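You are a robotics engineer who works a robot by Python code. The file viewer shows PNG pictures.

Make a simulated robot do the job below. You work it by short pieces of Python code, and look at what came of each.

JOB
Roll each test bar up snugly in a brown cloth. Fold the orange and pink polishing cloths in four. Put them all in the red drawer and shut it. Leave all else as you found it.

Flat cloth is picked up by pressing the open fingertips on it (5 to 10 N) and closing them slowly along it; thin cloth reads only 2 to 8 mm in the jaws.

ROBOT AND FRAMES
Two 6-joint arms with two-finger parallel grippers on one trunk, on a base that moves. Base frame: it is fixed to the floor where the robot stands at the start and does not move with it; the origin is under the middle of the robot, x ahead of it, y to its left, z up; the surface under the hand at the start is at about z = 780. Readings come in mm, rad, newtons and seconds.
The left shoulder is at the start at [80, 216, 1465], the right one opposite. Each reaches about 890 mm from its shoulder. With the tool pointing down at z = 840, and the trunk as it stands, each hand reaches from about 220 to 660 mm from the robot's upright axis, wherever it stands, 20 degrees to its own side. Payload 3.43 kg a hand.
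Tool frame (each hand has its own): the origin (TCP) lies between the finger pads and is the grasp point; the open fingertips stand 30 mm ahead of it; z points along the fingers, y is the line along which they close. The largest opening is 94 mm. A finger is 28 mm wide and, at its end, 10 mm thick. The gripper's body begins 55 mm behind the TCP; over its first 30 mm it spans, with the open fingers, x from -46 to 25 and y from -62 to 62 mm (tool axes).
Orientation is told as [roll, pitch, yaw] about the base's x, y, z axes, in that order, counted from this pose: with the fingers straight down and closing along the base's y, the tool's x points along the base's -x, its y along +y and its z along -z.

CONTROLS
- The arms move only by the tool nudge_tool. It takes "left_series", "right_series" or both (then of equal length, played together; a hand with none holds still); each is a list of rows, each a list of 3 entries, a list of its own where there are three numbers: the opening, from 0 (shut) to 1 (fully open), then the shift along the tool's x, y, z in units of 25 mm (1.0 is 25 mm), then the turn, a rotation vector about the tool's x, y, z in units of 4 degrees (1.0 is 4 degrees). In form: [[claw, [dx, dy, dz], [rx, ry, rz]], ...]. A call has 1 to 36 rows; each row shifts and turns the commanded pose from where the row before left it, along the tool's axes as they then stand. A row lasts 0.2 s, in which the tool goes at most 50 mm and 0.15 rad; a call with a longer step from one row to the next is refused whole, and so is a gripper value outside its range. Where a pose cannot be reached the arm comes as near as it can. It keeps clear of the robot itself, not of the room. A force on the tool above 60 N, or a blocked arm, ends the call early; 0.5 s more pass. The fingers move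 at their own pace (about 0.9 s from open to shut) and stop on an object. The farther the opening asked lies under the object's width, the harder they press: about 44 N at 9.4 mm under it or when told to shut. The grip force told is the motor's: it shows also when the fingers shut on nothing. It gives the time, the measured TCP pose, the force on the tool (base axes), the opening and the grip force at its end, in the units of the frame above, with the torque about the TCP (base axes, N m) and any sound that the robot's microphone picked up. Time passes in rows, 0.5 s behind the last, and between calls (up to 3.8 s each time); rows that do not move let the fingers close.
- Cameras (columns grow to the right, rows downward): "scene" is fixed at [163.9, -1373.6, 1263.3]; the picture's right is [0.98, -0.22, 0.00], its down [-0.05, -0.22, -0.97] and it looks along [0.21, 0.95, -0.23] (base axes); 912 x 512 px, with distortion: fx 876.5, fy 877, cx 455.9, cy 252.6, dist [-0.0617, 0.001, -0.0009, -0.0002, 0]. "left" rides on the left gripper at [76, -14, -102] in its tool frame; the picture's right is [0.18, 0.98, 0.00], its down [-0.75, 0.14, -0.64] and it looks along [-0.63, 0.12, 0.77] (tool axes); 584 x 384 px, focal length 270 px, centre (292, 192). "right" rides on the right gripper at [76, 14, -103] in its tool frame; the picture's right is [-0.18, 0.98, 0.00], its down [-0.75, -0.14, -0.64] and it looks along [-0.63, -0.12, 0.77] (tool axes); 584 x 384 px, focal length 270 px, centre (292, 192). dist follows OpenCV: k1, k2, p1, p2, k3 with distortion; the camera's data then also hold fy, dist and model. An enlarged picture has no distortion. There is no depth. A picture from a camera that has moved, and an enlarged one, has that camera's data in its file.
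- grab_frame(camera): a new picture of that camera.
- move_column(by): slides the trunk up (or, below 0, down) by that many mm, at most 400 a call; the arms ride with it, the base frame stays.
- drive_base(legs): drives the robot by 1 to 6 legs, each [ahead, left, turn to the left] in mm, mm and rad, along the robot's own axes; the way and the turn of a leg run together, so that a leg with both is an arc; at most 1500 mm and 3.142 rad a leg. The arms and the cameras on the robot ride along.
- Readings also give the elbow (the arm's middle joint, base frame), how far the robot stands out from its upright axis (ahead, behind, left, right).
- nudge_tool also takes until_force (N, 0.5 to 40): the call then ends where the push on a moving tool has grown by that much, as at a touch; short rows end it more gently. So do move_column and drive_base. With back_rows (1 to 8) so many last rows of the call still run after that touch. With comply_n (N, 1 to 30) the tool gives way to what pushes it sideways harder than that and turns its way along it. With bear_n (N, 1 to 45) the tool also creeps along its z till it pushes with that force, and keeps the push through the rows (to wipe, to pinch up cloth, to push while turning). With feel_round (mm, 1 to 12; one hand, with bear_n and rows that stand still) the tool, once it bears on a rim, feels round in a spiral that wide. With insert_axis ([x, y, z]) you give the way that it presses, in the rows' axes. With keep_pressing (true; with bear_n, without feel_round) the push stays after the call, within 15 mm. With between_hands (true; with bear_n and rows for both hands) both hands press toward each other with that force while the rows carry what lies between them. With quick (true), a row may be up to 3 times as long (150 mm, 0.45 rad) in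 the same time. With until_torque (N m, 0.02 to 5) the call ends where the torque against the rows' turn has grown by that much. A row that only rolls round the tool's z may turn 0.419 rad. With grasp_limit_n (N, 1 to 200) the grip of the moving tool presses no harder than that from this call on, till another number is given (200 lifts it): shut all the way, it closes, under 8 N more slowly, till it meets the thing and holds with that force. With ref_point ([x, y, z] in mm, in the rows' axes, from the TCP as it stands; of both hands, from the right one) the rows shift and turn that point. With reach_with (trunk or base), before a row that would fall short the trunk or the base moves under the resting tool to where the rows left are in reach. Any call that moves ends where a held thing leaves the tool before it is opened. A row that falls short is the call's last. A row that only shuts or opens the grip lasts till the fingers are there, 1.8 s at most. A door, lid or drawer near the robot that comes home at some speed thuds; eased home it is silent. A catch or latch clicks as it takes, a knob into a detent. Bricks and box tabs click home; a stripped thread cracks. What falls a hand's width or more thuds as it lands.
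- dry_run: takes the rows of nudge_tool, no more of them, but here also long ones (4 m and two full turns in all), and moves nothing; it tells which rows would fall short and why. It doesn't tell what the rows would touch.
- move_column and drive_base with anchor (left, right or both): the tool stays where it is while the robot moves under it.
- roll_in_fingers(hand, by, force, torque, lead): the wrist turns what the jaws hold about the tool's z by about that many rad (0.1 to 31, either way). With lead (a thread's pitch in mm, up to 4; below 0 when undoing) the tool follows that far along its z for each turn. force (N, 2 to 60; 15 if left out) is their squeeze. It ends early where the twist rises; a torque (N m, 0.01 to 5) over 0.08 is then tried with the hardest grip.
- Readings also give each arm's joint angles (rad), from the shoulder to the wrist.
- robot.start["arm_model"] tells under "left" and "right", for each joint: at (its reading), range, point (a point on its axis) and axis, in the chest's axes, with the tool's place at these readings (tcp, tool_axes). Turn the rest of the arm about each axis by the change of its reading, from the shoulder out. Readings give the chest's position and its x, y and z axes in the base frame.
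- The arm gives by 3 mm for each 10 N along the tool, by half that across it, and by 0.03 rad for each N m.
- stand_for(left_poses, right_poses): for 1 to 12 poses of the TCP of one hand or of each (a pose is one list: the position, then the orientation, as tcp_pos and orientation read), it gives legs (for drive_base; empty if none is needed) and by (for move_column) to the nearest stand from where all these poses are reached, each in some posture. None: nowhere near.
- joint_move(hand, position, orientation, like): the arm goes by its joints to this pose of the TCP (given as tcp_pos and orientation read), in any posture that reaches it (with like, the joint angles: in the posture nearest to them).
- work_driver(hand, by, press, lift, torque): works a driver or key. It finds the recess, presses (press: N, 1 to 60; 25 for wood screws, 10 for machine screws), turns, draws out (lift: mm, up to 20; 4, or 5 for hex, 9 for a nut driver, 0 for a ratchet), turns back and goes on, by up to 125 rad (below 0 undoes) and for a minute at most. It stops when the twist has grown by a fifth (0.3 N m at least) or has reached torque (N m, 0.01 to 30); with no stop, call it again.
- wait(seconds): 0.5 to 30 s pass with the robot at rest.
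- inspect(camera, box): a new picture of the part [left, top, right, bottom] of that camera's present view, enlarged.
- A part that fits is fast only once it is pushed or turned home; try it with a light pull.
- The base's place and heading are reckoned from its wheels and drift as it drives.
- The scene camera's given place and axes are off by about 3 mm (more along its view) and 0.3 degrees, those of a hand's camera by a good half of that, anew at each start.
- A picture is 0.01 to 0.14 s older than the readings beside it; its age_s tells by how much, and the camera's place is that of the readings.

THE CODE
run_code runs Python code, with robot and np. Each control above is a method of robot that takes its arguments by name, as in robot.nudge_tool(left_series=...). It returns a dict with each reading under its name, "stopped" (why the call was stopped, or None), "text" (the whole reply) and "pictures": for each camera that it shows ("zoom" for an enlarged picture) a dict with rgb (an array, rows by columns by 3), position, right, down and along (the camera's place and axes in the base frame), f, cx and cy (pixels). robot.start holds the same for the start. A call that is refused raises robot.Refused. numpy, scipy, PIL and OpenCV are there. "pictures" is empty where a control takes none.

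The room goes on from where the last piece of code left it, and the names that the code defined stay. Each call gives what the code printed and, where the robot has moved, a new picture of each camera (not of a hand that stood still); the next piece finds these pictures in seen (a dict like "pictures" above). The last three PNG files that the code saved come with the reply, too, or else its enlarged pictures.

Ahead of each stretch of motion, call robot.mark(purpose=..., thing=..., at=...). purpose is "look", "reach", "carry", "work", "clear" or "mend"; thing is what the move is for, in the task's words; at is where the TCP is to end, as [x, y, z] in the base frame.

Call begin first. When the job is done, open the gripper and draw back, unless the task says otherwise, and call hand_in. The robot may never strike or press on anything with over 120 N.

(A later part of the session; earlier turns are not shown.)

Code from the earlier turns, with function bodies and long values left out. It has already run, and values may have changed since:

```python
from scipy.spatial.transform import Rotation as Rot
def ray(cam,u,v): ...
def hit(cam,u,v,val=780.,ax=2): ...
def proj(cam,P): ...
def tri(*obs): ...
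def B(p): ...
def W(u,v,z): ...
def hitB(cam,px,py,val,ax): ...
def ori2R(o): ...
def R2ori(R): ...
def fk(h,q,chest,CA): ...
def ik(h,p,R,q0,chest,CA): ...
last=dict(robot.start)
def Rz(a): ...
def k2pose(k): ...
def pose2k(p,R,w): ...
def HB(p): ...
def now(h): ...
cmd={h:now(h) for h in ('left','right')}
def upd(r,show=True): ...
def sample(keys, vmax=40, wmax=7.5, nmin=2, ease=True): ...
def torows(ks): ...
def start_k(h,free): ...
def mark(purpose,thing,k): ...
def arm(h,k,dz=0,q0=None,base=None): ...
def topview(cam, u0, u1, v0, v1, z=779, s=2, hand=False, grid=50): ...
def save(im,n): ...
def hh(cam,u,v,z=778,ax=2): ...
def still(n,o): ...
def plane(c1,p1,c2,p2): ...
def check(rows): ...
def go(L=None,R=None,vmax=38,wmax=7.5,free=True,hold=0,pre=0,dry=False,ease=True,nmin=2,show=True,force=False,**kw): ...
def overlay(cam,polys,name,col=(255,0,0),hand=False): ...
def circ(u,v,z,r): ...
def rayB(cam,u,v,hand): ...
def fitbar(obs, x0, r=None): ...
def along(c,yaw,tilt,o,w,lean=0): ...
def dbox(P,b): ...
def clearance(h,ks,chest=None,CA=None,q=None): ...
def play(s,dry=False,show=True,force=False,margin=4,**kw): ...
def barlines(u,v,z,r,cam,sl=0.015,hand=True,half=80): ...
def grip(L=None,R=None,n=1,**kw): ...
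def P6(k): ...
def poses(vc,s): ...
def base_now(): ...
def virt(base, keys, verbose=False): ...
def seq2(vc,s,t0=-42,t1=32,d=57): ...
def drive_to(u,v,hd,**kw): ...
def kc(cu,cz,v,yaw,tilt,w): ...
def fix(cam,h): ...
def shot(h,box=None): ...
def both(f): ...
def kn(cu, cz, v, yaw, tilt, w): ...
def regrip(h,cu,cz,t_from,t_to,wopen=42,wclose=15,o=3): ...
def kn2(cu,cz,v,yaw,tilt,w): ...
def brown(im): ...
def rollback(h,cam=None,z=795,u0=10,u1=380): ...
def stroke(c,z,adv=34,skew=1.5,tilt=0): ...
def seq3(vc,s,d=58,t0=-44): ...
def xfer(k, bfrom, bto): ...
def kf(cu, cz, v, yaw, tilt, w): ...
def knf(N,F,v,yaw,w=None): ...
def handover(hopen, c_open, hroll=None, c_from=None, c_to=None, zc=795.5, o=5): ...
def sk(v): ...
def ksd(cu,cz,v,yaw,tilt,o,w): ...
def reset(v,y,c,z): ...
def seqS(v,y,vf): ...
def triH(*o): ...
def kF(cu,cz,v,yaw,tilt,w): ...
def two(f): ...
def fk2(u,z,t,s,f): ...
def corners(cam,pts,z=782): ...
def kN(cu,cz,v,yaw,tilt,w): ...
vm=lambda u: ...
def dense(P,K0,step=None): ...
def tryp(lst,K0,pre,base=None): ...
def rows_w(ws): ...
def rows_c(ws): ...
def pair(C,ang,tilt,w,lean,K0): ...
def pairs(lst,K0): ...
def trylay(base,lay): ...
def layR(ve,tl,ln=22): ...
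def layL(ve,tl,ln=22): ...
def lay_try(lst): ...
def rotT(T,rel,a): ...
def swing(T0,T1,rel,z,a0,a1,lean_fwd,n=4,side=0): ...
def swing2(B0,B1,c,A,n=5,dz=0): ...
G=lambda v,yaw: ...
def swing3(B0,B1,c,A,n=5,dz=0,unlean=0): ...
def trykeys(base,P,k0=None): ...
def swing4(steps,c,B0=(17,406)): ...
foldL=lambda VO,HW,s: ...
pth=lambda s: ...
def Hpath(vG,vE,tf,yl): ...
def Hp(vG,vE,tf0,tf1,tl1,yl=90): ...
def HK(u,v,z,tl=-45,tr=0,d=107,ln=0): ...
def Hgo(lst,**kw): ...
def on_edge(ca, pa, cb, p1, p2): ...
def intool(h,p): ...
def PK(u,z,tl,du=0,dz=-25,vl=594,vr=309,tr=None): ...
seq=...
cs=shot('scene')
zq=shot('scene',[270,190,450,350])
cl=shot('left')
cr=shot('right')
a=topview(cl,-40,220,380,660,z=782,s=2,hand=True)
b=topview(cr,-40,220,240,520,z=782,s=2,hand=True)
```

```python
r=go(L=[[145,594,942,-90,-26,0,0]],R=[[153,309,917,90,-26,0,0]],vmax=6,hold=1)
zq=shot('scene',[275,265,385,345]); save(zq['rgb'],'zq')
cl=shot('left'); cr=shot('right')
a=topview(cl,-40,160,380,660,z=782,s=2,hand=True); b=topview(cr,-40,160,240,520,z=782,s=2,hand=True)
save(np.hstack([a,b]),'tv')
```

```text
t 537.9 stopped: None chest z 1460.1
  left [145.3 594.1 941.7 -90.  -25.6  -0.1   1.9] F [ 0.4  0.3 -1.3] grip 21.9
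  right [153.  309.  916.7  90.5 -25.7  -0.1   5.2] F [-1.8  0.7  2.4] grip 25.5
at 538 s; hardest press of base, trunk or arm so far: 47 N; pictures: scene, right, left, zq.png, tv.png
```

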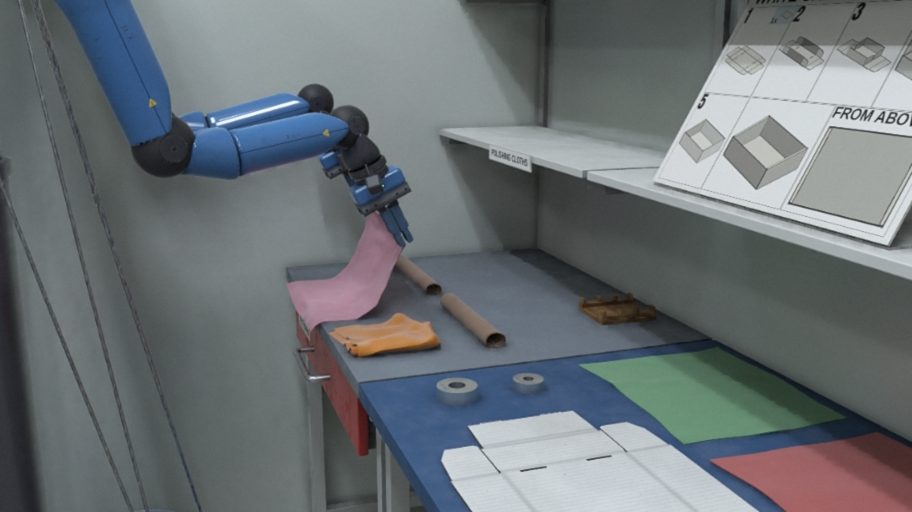

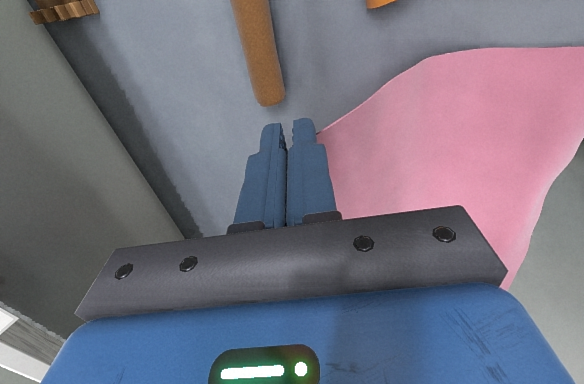

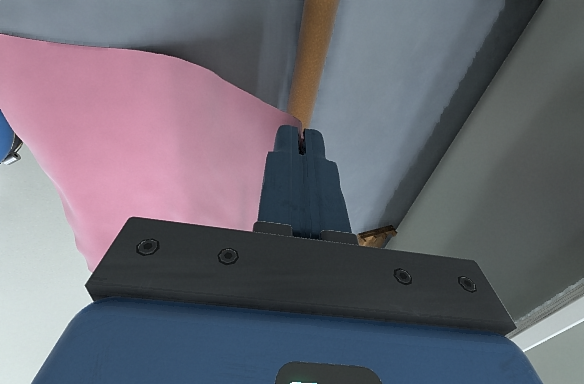

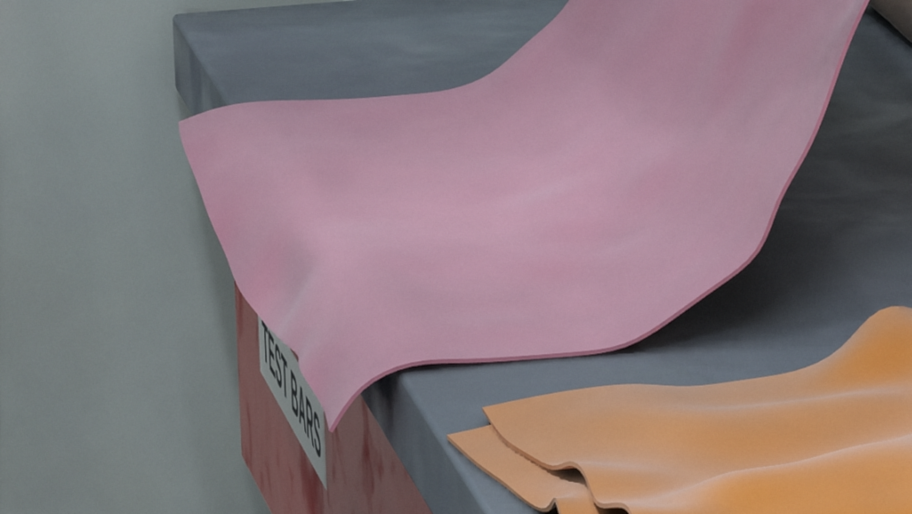

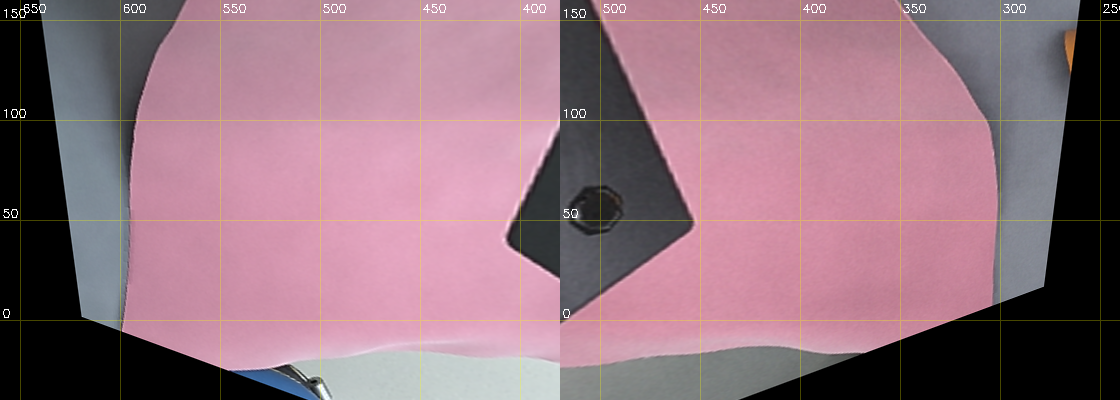

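```python
r=go(L=[[176,594,942,-90,-26,0,0]],R=[[180,309,917,90,-26,0,0]],vmax=8,hold=1)
zq=shot('scene',[275,255,415,345]); save(zq['rgb'],'zq')
cl=shot('left'); cr=shot('right')
a=topview(cl,-40,160,380,660,z=782,s=2,hand=True); b=topview(cr,-40,160,240,520,z=782,s=2,hand=True)
save(np.hstack([a,b]),'tv')
```

```text
t 539.9 stopped: None chest z 1460.1
  left [175.6 594.1 942.1 -90.  -26.3   0.2   1.9] F [-0.5 -1.2 -2.1] grip 21.9
  right [179.7 308.9 917.3  90.  -26.2  -0.1   5.2] F [-3.   0.5  2.1] grip 25.3
at 540 s; hardest press of base, trunk or arm so far: 47 N; pictures: scene, right, left, zq.png, tv.png
```

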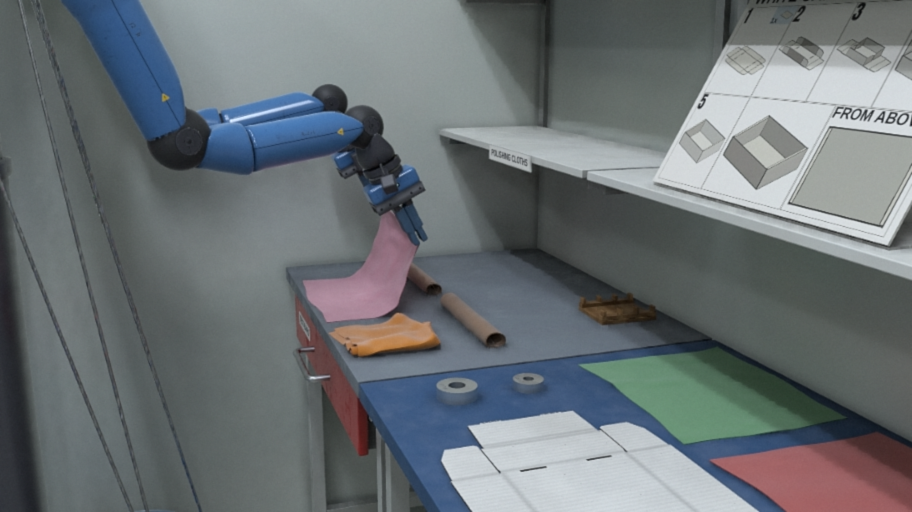

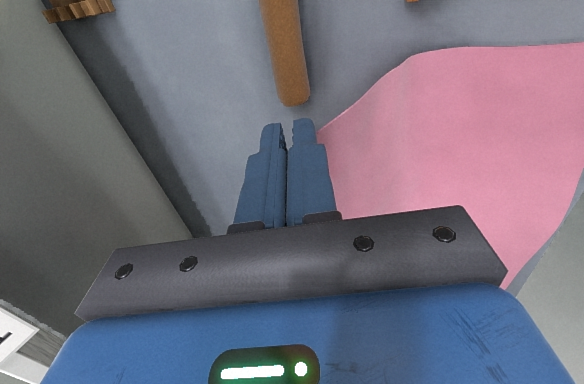

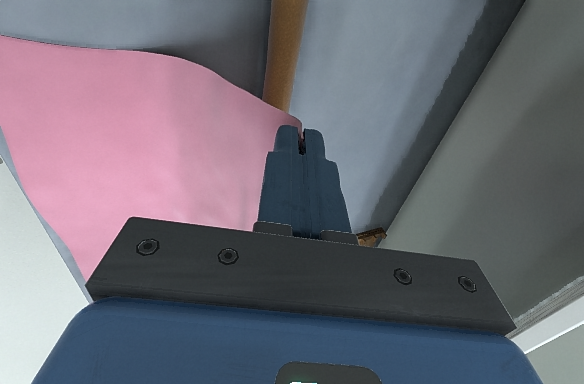

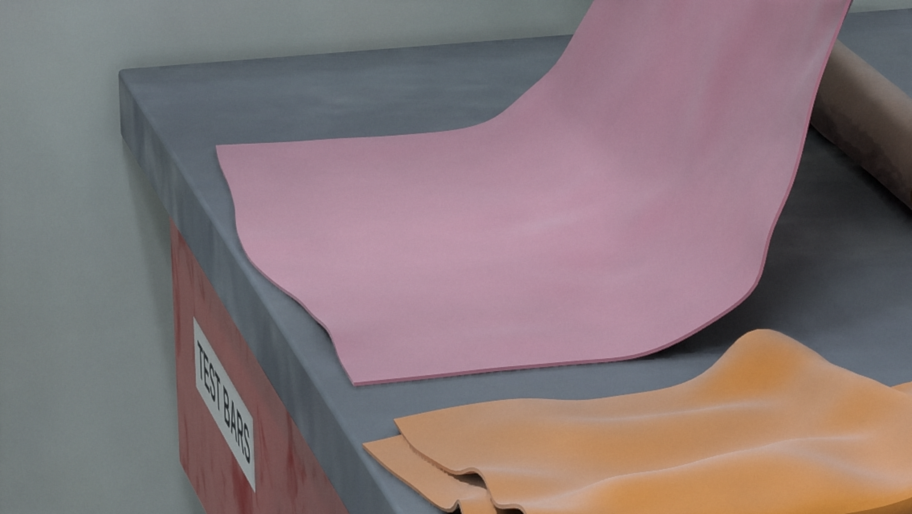

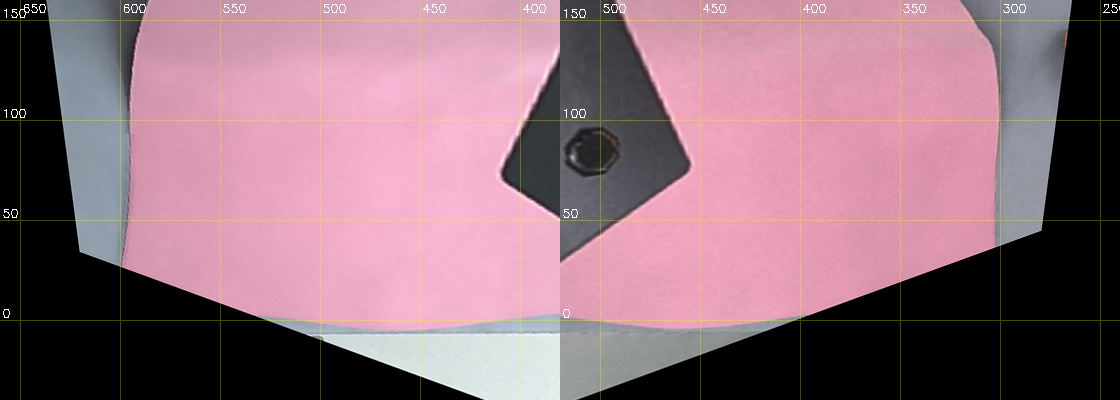

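```python
print(hitB(zq,217,147,780,2),hitB(zq,353,383,780,2),hitB(zq,243,252,780,2))
L=[[150,592,922,-90,-26,0,0],[105,590,900,-90,-28,0,0],[62,588,862,-90,-31,0,0],[36,587,822,-90,-30,0,0],[25,586,796,-90,-28,0,0]]
R=[[151,309,897,90,-26,0,0],[112,308,878,90,-28,0,0],[77,307,847,90,-31,0,0],[56,307,815,90,-33,0,0],[44,307,795,90,-34,0,0]]
mark('work','pink polishing cloth: first fold',L[-1])
r=go(L=L,R=R,vmax=[12,14,14,12,9],hold=1)
zq=shot('scene',[275,245,425,345]); save(zq['rgb'],'zq')
```

```text
[ 11.8 600.  780. ] [  7.2 300.2 780. ] [ -1.7 458.3 780. ]
t 544.6 stopped: None chest z 1460.1
  left [ 24.7 585.3 796.2 -89.9 -28.    0.2   1.9] F [ 2.2  1.2 -0.4] grip 22.6
  right [ 44.3 307.3 795.3  89.9 -34.3   0.3   5.3] F [-0.3  0.3  2.5] grip 25.7
at 545 s; hardest press of base, trunk or arm so far: 47 N; pictures: scene, right, left, zq.png
```

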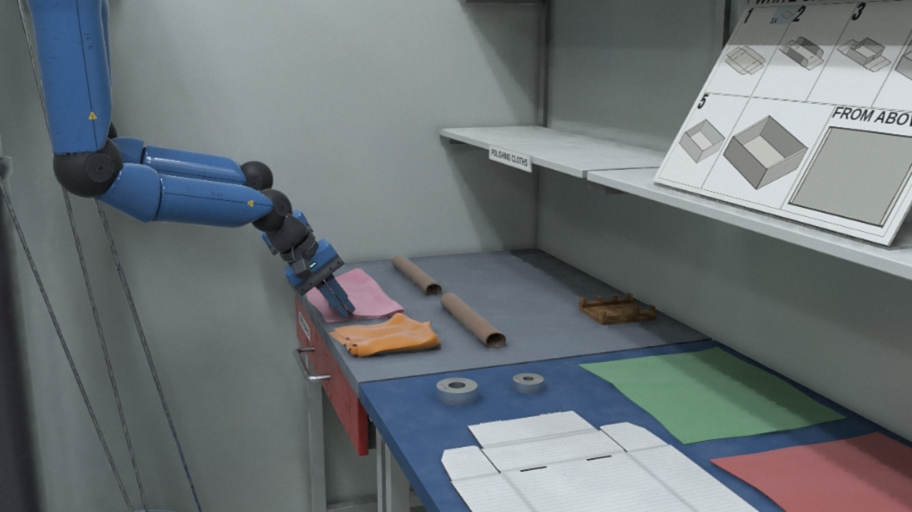

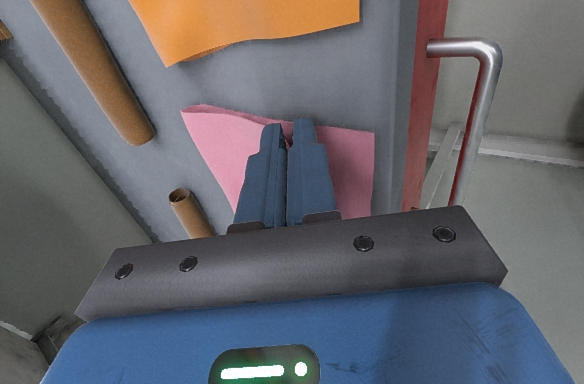

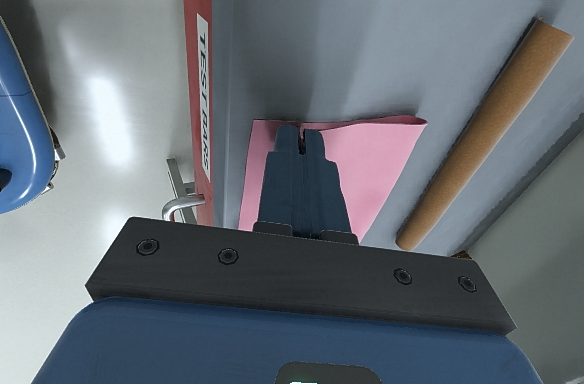

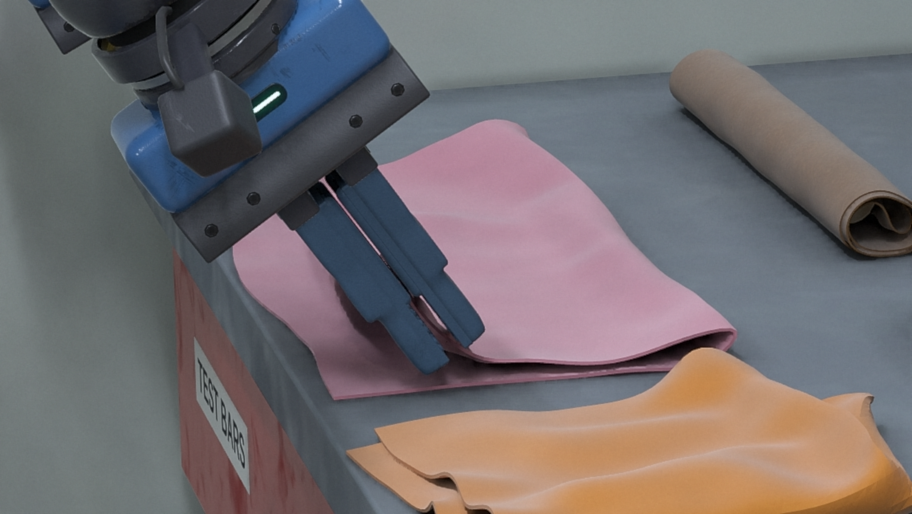

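```python
cl=shot('left'); cr=shot('right')
print('L corner',hh(cl,253,120,782),'fold',hh(cl,427,122,787),'R corner',hh(cr,374,132,782),'fold',hh(cr,181,111,787))
a=topview(cl,-20,180,430,650,z=783,s=2.5,hand=True); b=topview(cr,-20,180,250,470,z=783,s=2.5,hand=True)
save(np.hstack([a,b]),'tv')
zs=shot('scene',[315,285,365,325]); save(zs['rgb'],'zs')
```

```text
L corner [  4.  596.6 782. ] fold [149.1 589.2 787. ] R corner [  2.  300.8 782. ] fold [156.2 301.4 787. ]
at 545 s; hardest press of base, trunk or arm so far: 47 N; pictures: tv.png, zs.png
```

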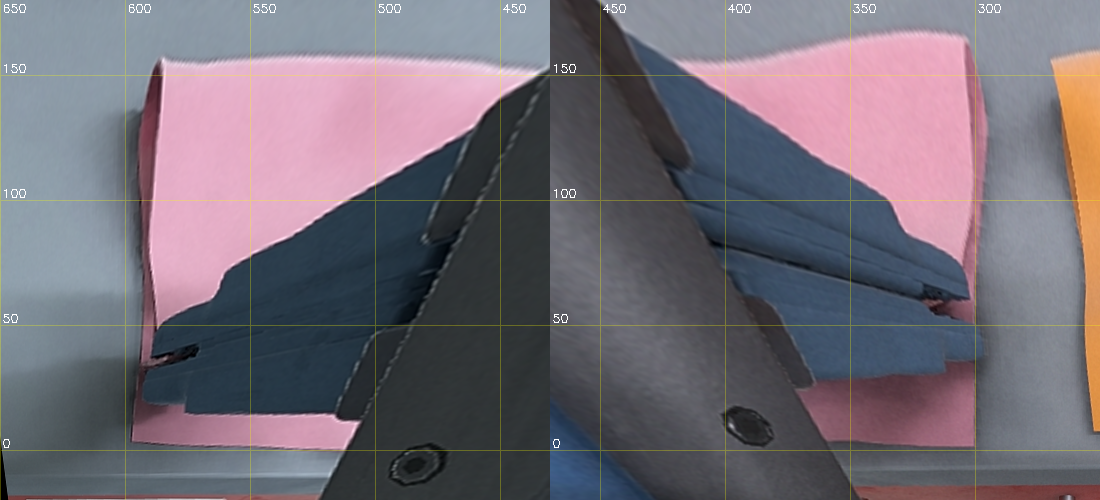

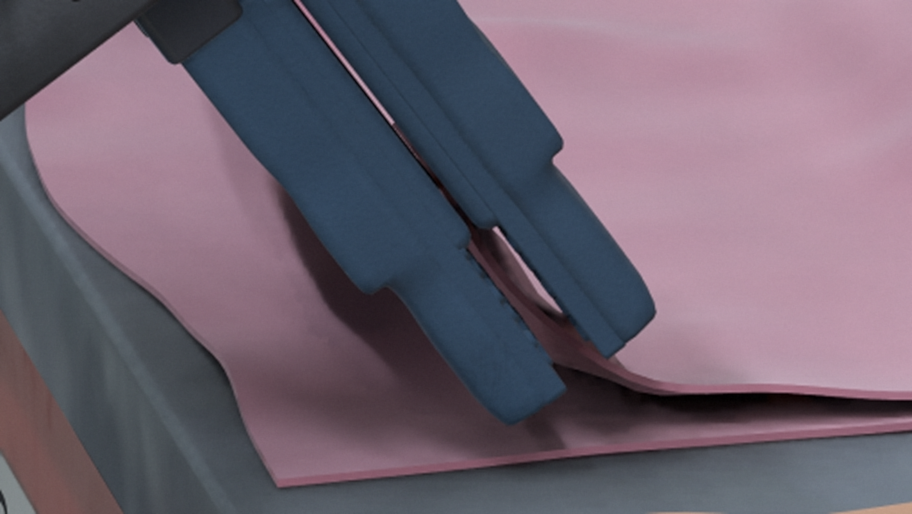

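```python
r=go(L=[[21,584,792,-90,-28,0,0]],R=[[41,308,792.5,90,-36,0,0]],vmax=4,show=False)
mark('clear','pink polishing cloth',[10,584,850,-90,-30,0,16])
grip(L=14,R=18)
r=go(L=[[18,584,812,-90,-28,0,14],[12,584,848,-90,-30,0,16]],R=[[30,308,812,90,-36,0,18],[10,308,852,90,-36,0,20]],vmax=12)
zq=shot('scene',[275,245,425,345]); save(zq['rgb'],'zq')
cl=shot('left'); cr=shot('right')
a=topview(cl,-20,180,400,640,z=783,s=2.4,hand=True); b=topview(cr,-20,180,260,500,z=783,s=2.4,hand=True)
save(np.hstack([a,b]),'tv')
```

```text
t 546.9 stopped: None chest z 1460.1
  left [ 21.3 584.9 792.2 -89.9 -27.8  -0.3  14. ] F [1.2 1.3 1. ] grip 0.0
  right [ 41.6 308.8 793.3  89.9 -35.8  -0.2  18. ] F [1.  0.4 3.9] grip 0.0
  > left_mean force: [0.77, 1.28, 1.83]
  > right_mean force: [0.8, 0.5, 3.51]
t 548.7 stopped: None chest z 1460.1
  left [ 11.6 583.6 848.3 -89.9 -30.    0.3  14. ] F [ 0.7  1.2 -1.2] grip 0.0
  right [ 10.3 307.7 851.3  89.9 -35.7  -0.2  18.3] F [-0.5  0.2  0.8] grip 0.0
at 549 s; hardest press of base, trunk or arm so far: 47 N; pictures: scene, right, left, zq.png, tv.png
```

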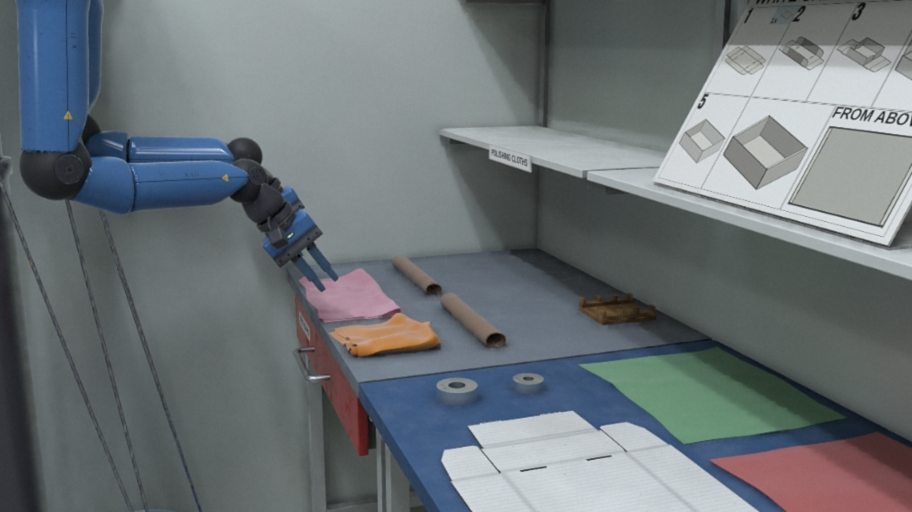

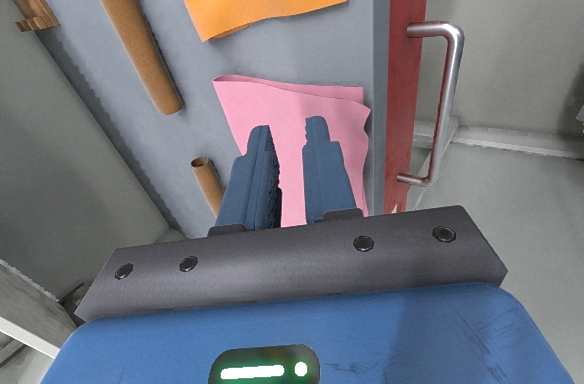

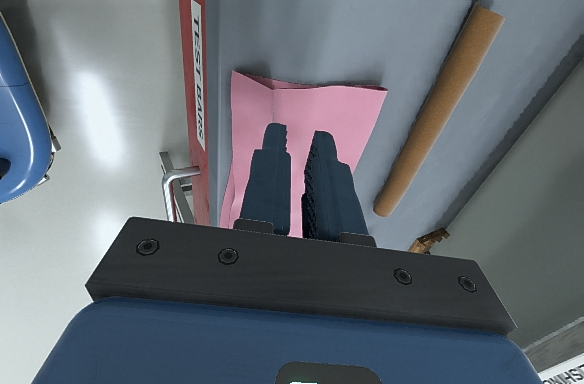

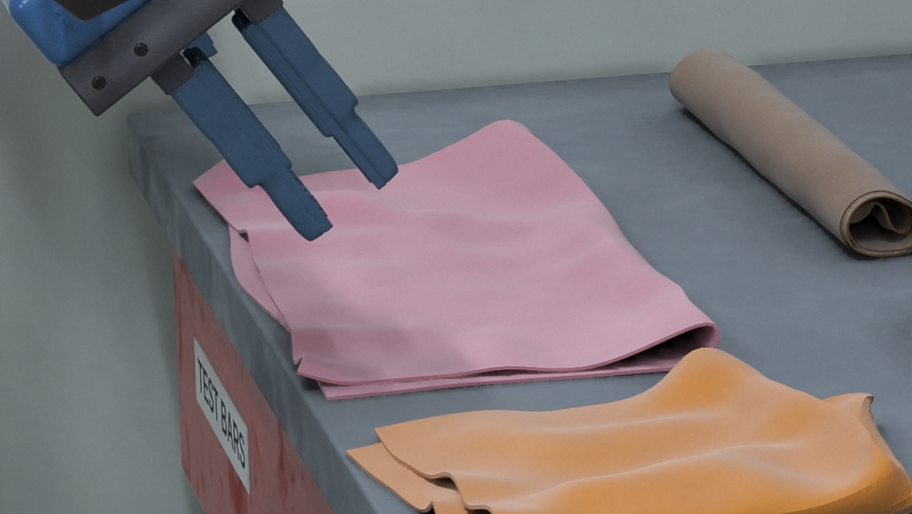

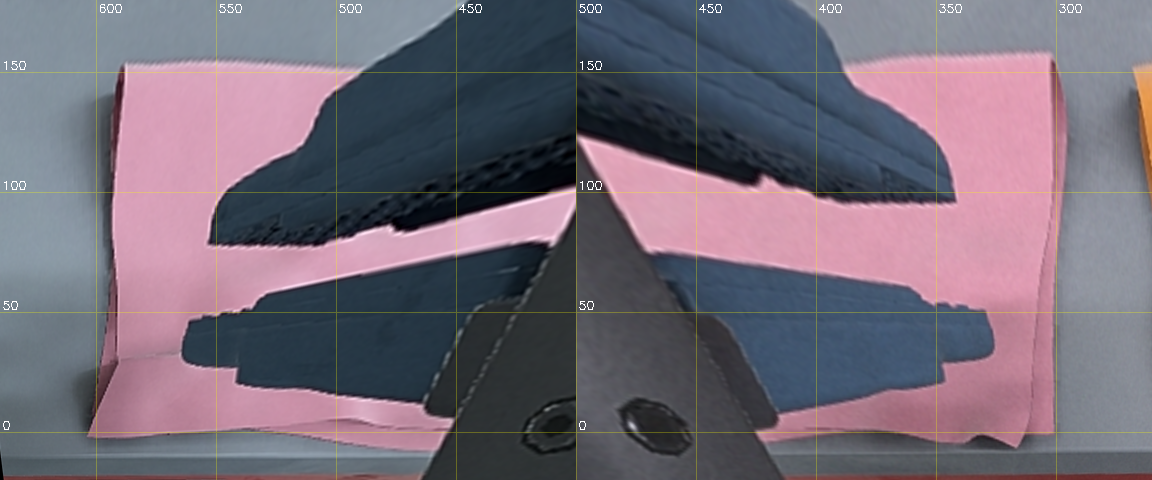

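```python
print(np.round(robot.start['arm_model']['left']['range'],2).tolist()); print(np.round(robot.start['arm_model']['right']['range'],2).tolist())
def PR(u,v,z,phi,yl=-90,tl=-42,tr=3,d=112,dzl=2,dul=0,dur=0,oL=0,oR=0):
    # hanger pair about its middle, turned by phi about the vertical
    e=np.array([np.cos(np.radians(phi)),np.sin(np.radians(phi))]); out=[]
    for s,y0,t,dz,du,o in [(-1,yl,tl,dzl,dul,oL),(1,90,tr,0,dur,oR)]:
        M=Rot.from_euler('z',phi,degrees=True)*Rot.from_euler('XYZ',[0,t,y0],degrees=True)
        ln,ti,ya=M.as_euler('XYZ',degrees=True); ya+=360*round((y0+phi-ya)/360)
        out.append([u+s*d/2*e[0]+du,v+s*d/2*e[1],z+dz,ya,ti,ln,o])
    return out
b=base_now()
for yl in [-90,90]:
    S=[PR(56,423,788,0,yl),PR(56,423,880,0,yl),PR(50,425,975,-15,yl),PR(10,432,985,-50,yl),PR(-45,440,980,-85,yl),PR(-75,440,955,-90,yl),PR(-75,440,925,-90,yl),PR(-10,440,920,-90,yl),PR(50,440,895,-90,yl),PR(95,440,845,-90,yl),PR(135,440,800,-90,yl)]
    print(yl,np.round(S[-1],0).tolist())
    k0=(np.array(S[0][0]),np.array(S[0][1]))
    print(trykeys(list(b),dict(L=[s[0] for s in S[1:]],R=[s[1] for s in S[1:]]),k0))
```

```text
[[-1.87, 1.87], [-1.15, 2.16], [0.0, 0.0], [0.03, 2.57], [-2.86, 2.86], [-2.01, 2.01], [-3.0, 3.0]]
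[[-1.87, 1.87], [-1.15, 2.16], [0.0, 0.0], [0.03, 2.57], [-2.86, 2.86], [-2.01, 2.01], [-3.0, 3.0]]
-90 [[135.0, 496.0, 802.0, -180.0, 0.0, -42.0, 0.0], [135.0, 384.0, 800.0, 0.0, 0.0, 3.0, 0.0]]
(24, ['left : row 17, 18, 19, 20, 21, 22, 23, 24 (row 17: joint 6 at its end (1 is at the shoulder); short by 22.0 mm', 'right : row 1 (row 1: is stretched; short by 12.0 mm and 0.052 rad; another posture of reaches the last pose; '])
90 [[135.0, 496.0, 802.0, -0.0, -0.0, -42.0, 0.0], [135.0, 384.0, 800.0, 0.0, 0.0, 3.0, 0.0]]
(24, ['left : row 1, 2, 3, 4, 5, 6, 7, 8, 9, 10, 11, 12, 13, 14, 15, 16, 17, 18, 19, 20, 21, 22, 23, 24 (row 1: joint', 'right : row 1 (row 1: is stretched; short by 12.0 mm and 0.052 rad; another posture of reaches the last pose; '])
at 549 s; hardest press of base, trunk or arm so far: 47 N; pictures: scene
```

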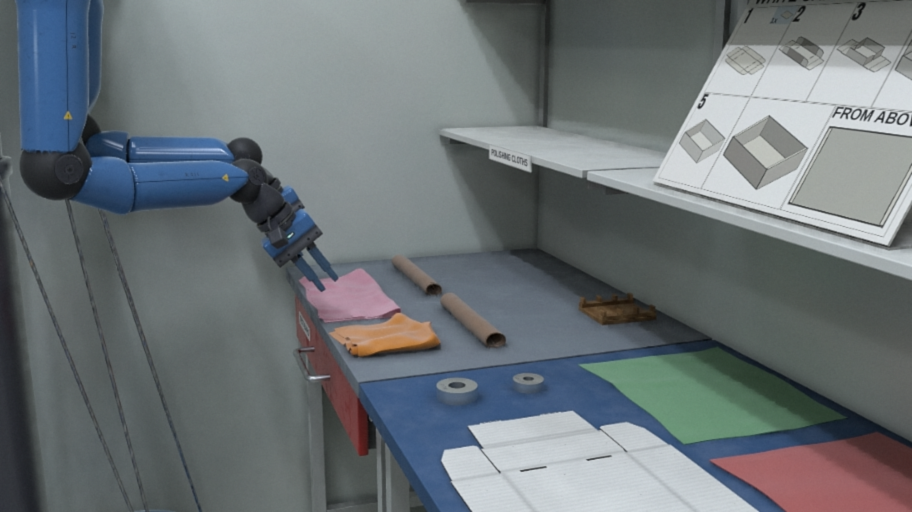

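```python
ch=np.array(last['chest position'],float)-[0,0,40]
for vc in [440,400,380]:
  for tl in [-42,-30]:
    S=[PR(56,423,788,0,-90,tl),PR(56,423,880,0,-90,tl),PR(50,425,975,-15,-90,tl),PR(10,(423+vc)/2,985,-50,-90,tl),PR(-45,vc,980,-85,-90,tl),PR(-75,vc,955,-90,-90,tl),PR(-75,vc,925,-90,-90,tl),PR(-10,vc,920,-90,-90,tl),PR(50,vc,895,-90,-90,tl),PR(95,vc,845,-90,-90,tl),PR(135,vc,800,-90,-90,tl)]
    w,out=clearance('left',[s[0] for s in S],chest=ch)
    print(vc,tl,[round(float(o[0][6]),2) for o in out],[round(float(o[1]),0) for o in out])
```

```text
440 -42 [-0.58, -0.76, -1.29, -2.28, -2.87, -2.99, -3.0, -3.0, -3.0, -3.0, -3.0] [0.0, 0.0, 0.0, 0.0, 0.0, 0.0, 10.0, 10.0, 21.0, 41.0, 61.0]
440 -30 [-0.82, -0.92, -1.35, -2.15, -2.78, -2.9, -2.96, -2.97, -3.0, -3.0, -3.0] [0.0, 0.0, 0.0, 0.0, 0.0, 0.0, 0.0, 0.0, 6.0, 22.0, 39.0]
400 -42 [-0.58, -0.76, -1.29, -2.21, -2.78, -2.9, -2.97, -2.98, -3.0, -3.0, -3.0] [0.0, 0.0, 0.0, 0.0, 0.0, 0.0, 0.0, 0.0, 9.0, 31.0, 52.0]
400 -30 [-0.82, -0.92, -1.35, -2.09, -2.68, -2.8, -2.85, -2.88, -2.95, -3.0, -3.0] [0.0, 0.0, 0.0, 0.0, 0.0, 0.0, 0.0, 0.0, 0.0, 10.0, 28.0]
380 -42 [-0.58, -0.76, -1.29, -2.18, -2.73, -2.85, -2.92, -2.94, -3.0, -3.0, -3.0] [0.0, 0.0, 0.0, 0.0, 0.0, 0.0, 0.0, 0.0, 4.0, 26.0, 47.0]
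380 -30 [-0.82, -0.92, -1.35, -2.06, -2.63, -2.74, -2.79, -2.84, -2.92, -3.0, -3.0] [0.0, 0.0, 0.0, 0.0, 0.0, 0.0, 0.0, 0.0, 0.0, 5.0, 24.0]
at 549 s; hardest press of base, trunk or arm so far: 47 N; pictures: none, as the robot has not moved
```

```python
vc=400
def SEQ(vc=400,tl=-20,tr=10,ph=-90):
    return [PR(56,423,788,0,-90,-45,0),PR(56,423,880,0,-90,-42,3),PR(50,423,975,-15,-90,-38,4),PR(10,(423+vc)/2,985,-50,-90,-34,6),PR(-45,vc,980,ph+5,-90,-30,8),PR(-75,vc,955,ph,-90,-28,8),PR(-75,vc,925,ph,-90,-28,8),PR(-10,vc,920,ph,-90,-26,8),PR(50,vc,895,ph,-90,tl-3,tr),PR(95,vc,845,ph,-90,tl,tr),PR(135,vc,800,ph,-90,tl,tr)]
for a in [(400,-20,10,-90),(390,-20,8,-87),(390,-15,10,-90)]:
    S=SEQ(*a); w,out=clearance('left',[s[0] for s in S],chest=ch)
    print(a,[round(float(o[0][6]),2) for o in out],[round(float(o[1]),0) for o in out])
    print(trykeys([b[0],b[1],b[2]-40,b[3]],dict(L=[s[0] for s in S[1:]],R=[s[1] for s in S[1:]]),(np.array(S[0][0]),np.array(S[0][1]))))
```

```text
(400, -20, 10, -90) [-0.5, -0.76, -1.31, -2.13, -2.68, -2.78, -2.83, -2.85, -2.9, -2.97, -3.0] [0.0, 0.0, 0.0, 0.0, 0.0, 0.0, 0.0, 0.0, 0.0, 0.0, 10.0]
(24, ['left : row 24 (row 24: joint 6 at its end (1 is at the shoulder); short by 28.0 mm and 0.0 rad; another postur', 'right : row 8, 9, 10, 11, 12, 13, 14, 15, 16, 17 (row 8: joint 5 at its end (1 is at the shoulder); short by 1'])
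(390, -20, 8, -87) [-0.5, -0.76, -1.31, -2.11, -2.61, -2.7, -2.75, -2.78, -2.83, -2.9, -2.99] [0.0, 0.0, 0.0, 0.0, 0.0, 0.0, 0.0, 0.0, 0.0, 0.0, 0.0]
(23, ['right : row 8, 9, 10, 11, 12, 13, 14, 15, 16, 17 (row 8: joint 5 at its end (1 is at the shoulder); short by 1'])
(390, -15, 10, -90) [-0.5, -0.76, -1.31, -2.11, -2.66, -2.75, -2.8, -2.83, -2.85, -2.91, -2.99] [0.0, 0.0, 0.0, 0.0, 0.0, 0.0, 0.0, 0.0, 0.0, 0.0, 0.0]
(24, ['right : row 8, 9, 10, 11, 12, 13, 14, 15, 16, 17, 18 (row 8: joint 5 at its end (1 is at the shoulder); short '])
at 549 s; hardest press of base, trunk or arm so far: 47 N; pictures: scene
```

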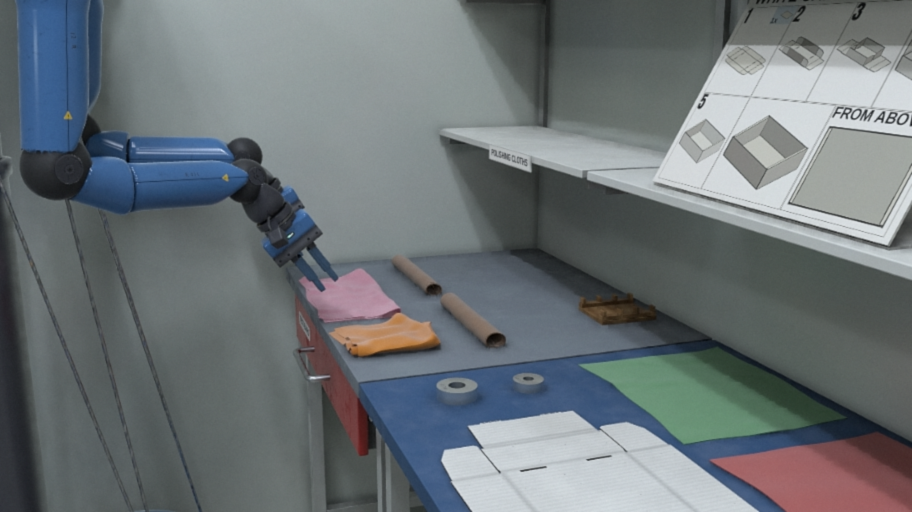

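```python
def PR(u,v,z,phi,tl=-42,tr=3,wt=0,d=112,dzl=2,dul=0,dur=0,oL=0,oR=0):
    e=np.array([np.cos(np.radians(phi)),np.sin(np.radians(phi))]); out=[]
    for s,y0,t,dz,du,o in [(-1,-90,tl,dzl,dul,oL),(1,90,tr,0,dur,oR)]:
        M=Rot.from_euler('y',wt,degrees=True)*Rot.from_euler('z',phi,degrees=True)*Rot.from_euler('XYZ',[0,t,y0],degrees=True)
        ln,ti,ya=M.as_euler('XYZ',degrees=True); ya+=360*round((y0+phi-ya)/360)
        out.append([u+s*d/2*e[0]+du,v+s*d/2*e[1],z+dz,ya,ti,ln,o])
    return out
def SEQ(vc=400,tl=-26,tr=6,ph=-90,wt=-18):
    return [PR(56,423,788,0,-45,0),PR(56,423,870,0,-42,0),PR(50,423,955,-12,-34,0,wt*.5),PR(10,(423+vc)/2,972,-48,-32,2,wt),PR(-45,vc,970,ph+6,-30,4,wt),PR(-85,vc,955,ph,-28,tr,wt),PR(-85,vc,925,ph,-28,tr,wt),PR(-10,vc,920,ph,-26,tr,wt),PR(50,vc,895,ph,tl,tr,wt),PR(95,vc,845,ph,tl,tr,wt),PR(135,vc,800,ph,tl,tr,wt)]
for dz in [-30,-40]:
  for a in [(400,-26,6,-90,-18),(400,-26,6,-90,-24)]:
    S=SEQ(*a); ch=np.array(last['chest position'],float)+[0,0,dz]
    w,out=clearance('left',[s[0] for s in S],chest=ch); w2,out2=clearance('right',[s[1] for s in S],chest=ch)
    print(dz,a,[round(float(o[0][6]),2) for o in out],[round(float(o[0][5]),2) for o in out2])
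    print(trykeys([b[0],b[1],b[2]+dz,b[3]],dict(L=[s[0] for s in S[1:]],R=[s[1] for s in S[1:]]),(np.array(S[0][0]),np.array(S[0][1]))))
```

```text
-30 (400, -26, 6, -90, -18) [-0.47, -0.72, -1.15, -2.17, -2.87, -2.94, -2.98, -2.99, -3.0, -3.0, -3.0] [-1.21, -1.57, -1.77, -1.79, -1.79, -1.71, -1.61, -1.6, -1.5, -1.32, -1.13]
(26, ['left : row 23, 24, 25, 26 (row 23: joint 6 at its end (1 is at the shoulder); short by 38.0 mm and 0.017 rad; '])
-30 (400, -26, 6, -90, -24) [-0.47, -0.72, -1.11, -2.19, -2.93, -2.99, -3.0, -3.0, -3.0, -3.0, -3.0] [-1.21, -1.57, -1.74, -1.69, -1.67, -1.59, -1.48, -1.48, -1.39, -1.21, -1.03]
(26, ['left : row 21, 22, 23, 24, 25, 26 (row 21: joint 6 at its end (1 is at the shoulder); short by 37.0 mm and 0.0'])
-40 (400, -26, 6, -90, -18) [-0.5, -0.74, -1.16, -2.17, -2.86, -2.93, -2.97, -2.98, -3.0, -3.0, -3.0] [-1.27, -1.61, -1.8, -1.82, -1.83, -1.75, -1.64, -1.63, -1.53, -1.35, -1.16]
(26, ['left : row 23, 24, 25, 26 (row 23: joint 6 at its end (1 is at the shoulder); short by 26.0 mm and 0.017 rad; '])
-40 (400, -26, 6, -90, -24) [-0.5, -0.74, -1.12, -2.18, -2.91, -2.97, -3.0, -3.0, -3.0, -3.0, -3.0] [-1.27, -1.61, -1.77, -1.72, -1.71, -1.62, -1.52, -1.51, -1.42, -1.24, -1.06]
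(26, ['left : row 22, 23, 24, 25, 26 (row 22: joint 6 at its end (1 is at the shoulder); short by 40.0 mm and 0.0 rad'])
at 549 s; hardest press of base, trunk or arm so far: 47 N; pictures: scene
```

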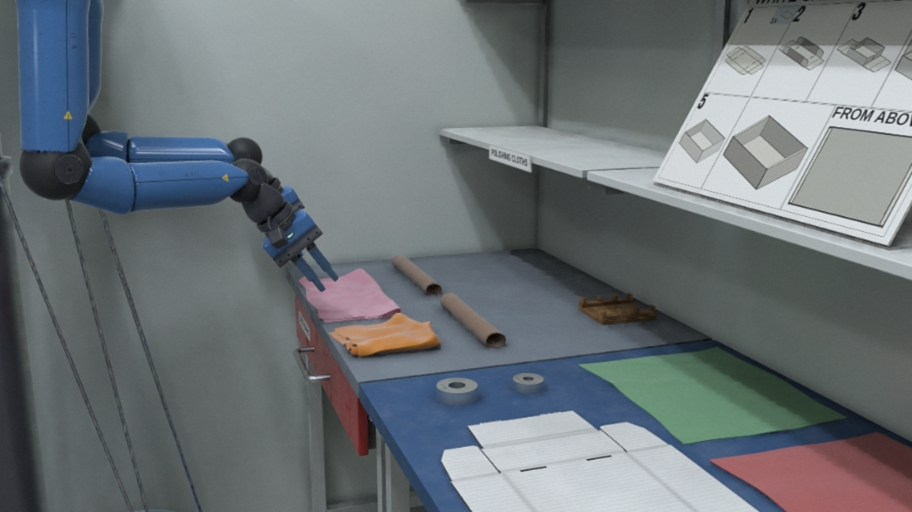

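```python
def PR(u,v,z,phi,tl=-42,tr=3,wt=0,d=112,dzl=2,dul=0,dur=0,oL=0,oR=0,fl=80/90):
    e=np.array([np.cos(np.radians(phi)),np.sin(np.radians(phi))]); out=[]
    for s,y0,t,dz,du,o,w_,p_ in [(-1,-90,tl,dzl,dul,oL,0,phi*fl),(1,90,tr,0,dur,oR,wt,phi)]:
        M=Rot.from_euler('y',w_,degrees=True)*Rot.from_euler('z',p_,degrees=True)*Rot.from_euler('XYZ',[0,t,y0],degrees=True)
        ln,ti,ya=M.as_euler('XYZ',degrees=True); ya+=360*round((y0+phi-ya)/360)
        out.append([u+s*d/2*e[0]+du,v+s*d/2*e[1],z+dz,ya,ti,ln,o])
    return out
def SEQ(vc=400,tl=-24,tr=6,ph=-90,wt=-13):
    return [PR(56,423,788,0,-45,0),PR(56,423,870,0,-42,0),PR(50,423,955,-12,-34,0,wt*.6),PR(10,(423+vc)/2,972,-48,-32,2,wt),PR(-45,vc,970,ph+6,-30,4,wt),PR(-85,vc,955,ph,-28,tr,wt),PR(-85,vc,925,ph,-28,tr,wt*.7),PR(-10,vc,920,ph,-26,tr,wt*.5),PR(50,vc,895,ph,tl,tr,wt*.4),PR(95,vc,845,ph,tl,tr,wt*.4),PR(140,vc,798,ph,tl,tr,wt*.4)]
dz=-35; ch=np.array(last['chest position'],float)+[0,0,dz]
S=SEQ()
w,out=clearance('left',[s[0] for s in S],chest=ch); w2,out2=clearance('right',[s[1] for s in S],chest=ch)
print([round(float(o[0][6]),2) for o in out],[round(float(o[0][5]),2) for o in out2],w,w2)
print(trykeys([b[0],b[1],b[2]+dz,b[3]],dict(L=[s[0] for s in S[1:]],R=[s[1] for s in S[1:]]),(np.array(S[0][0]),np.array(S[0][1]))))
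A=dict(L=[[0,520,835,-90,-34,0,50],kF(18,815,430,-90,-38,80),kF(17,782,427,-90,-38,80),kF(0,782,427,-90,-38,80),kF(8,792,427,-90,-40,80),kN(-13,750,427,-90,-48,66),kN(-12,777,427,-90,-46,42),[-3,427,788.5,-90,-45,0,0],[-3,427,788.5,-90,-45,0,0]],
       R=[[70,330,840,90,-22,0,30],[120,400,835,90,-3,0,44],[122,419,820,90,0,0,44],[122,419,815,90,0,0,44],[122,419,812,90,0,0,44],[122,419,810,90,0,0,44],[122,419,805,90,0,0,44],[122,419,800,90,0,0,44],[124,419,784,90,0,0,44]])
kl=now('left'); kr=now('right'); kl[2]+=dz; kr[2]+=dz
print(trykeys([b[0],b[1],b[2]+dz,b[3]],A,(kl,kr)))
```

```text
[-0.48, -0.73, -1.2, -1.97, -2.55, -2.63, -2.67, -2.69, -2.75, -2.84, -2.95] [-1.24, -1.59, -1.8, -1.88, -1.9, -1.83, -1.8, -1.82, -1.73, -1.53, -1.28] [(54.8, ('upperarm', 'wallL'), 1), (61.8, ('fore', 'wallL'), 1), (72.4, ('body', 'bench'), 10)] [(93.0, ('body', 'bench'), 0), (106.0, ('wrist', 'bench'), 0), (124.0, ('cam', 'bench'), 0)]
(26, ['every row is in reach'])
(9, ['every row is in reach'])
at 549 s; hardest press of base, trunk or arm so far: 47 N; pictures: scene
```

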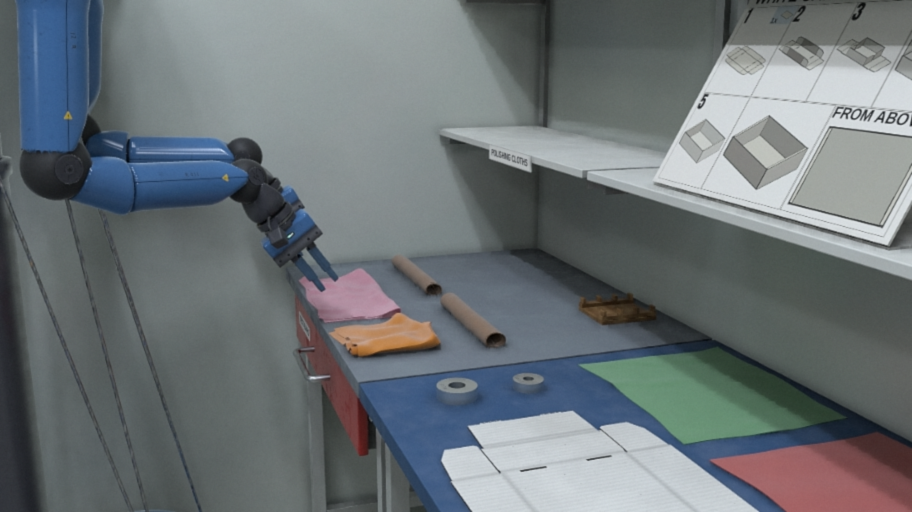

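```python
mark('reach','pink polishing cloth: hems and fold for the second fold',kF(18,800,427,-90,-38,80))
upd(robot.move_column(by=-35),False)
for h in cmd: cmd[h][:6]=now(h)[:6]
r=go(L=[[-5,520,816,-90,-34,0,45],kF(18,803,428,-90,-38,80)],R=[[65,335,828,90,-22,0,30],[122,415,830,90,0,0,44]],vmax=26,wmax=6)
cl=shot('left'); cr=shot('right')
a=topview(cl,-30,180,350,560,z=783,s=2.6,hand=True); b2=topview(cr,-30,180,290,500,z=783,s=2.6,hand=True)
save(np.hstack([a,b2]),'tv')
zq=shot('scene',[285,255,425,335]); save(zq['rgb'],'zq')
```

```text
t 552.0 stopped: None chest z 1425.3
  left [-13.8 427.6 778.4 -90.2 -37.7  -0.1  80.2] F [ 1.4  2.1 -0.6] grip 0.1
  right [121.5 415.7 830.   90.3  -0.3  -0.1  43.3] F [-0.5  0.3  1. ] grip 0.0
at 552 s; hardest press of base, trunk or arm so far: 47 N; pictures: scene, right, left, tv.png, zq.png
```

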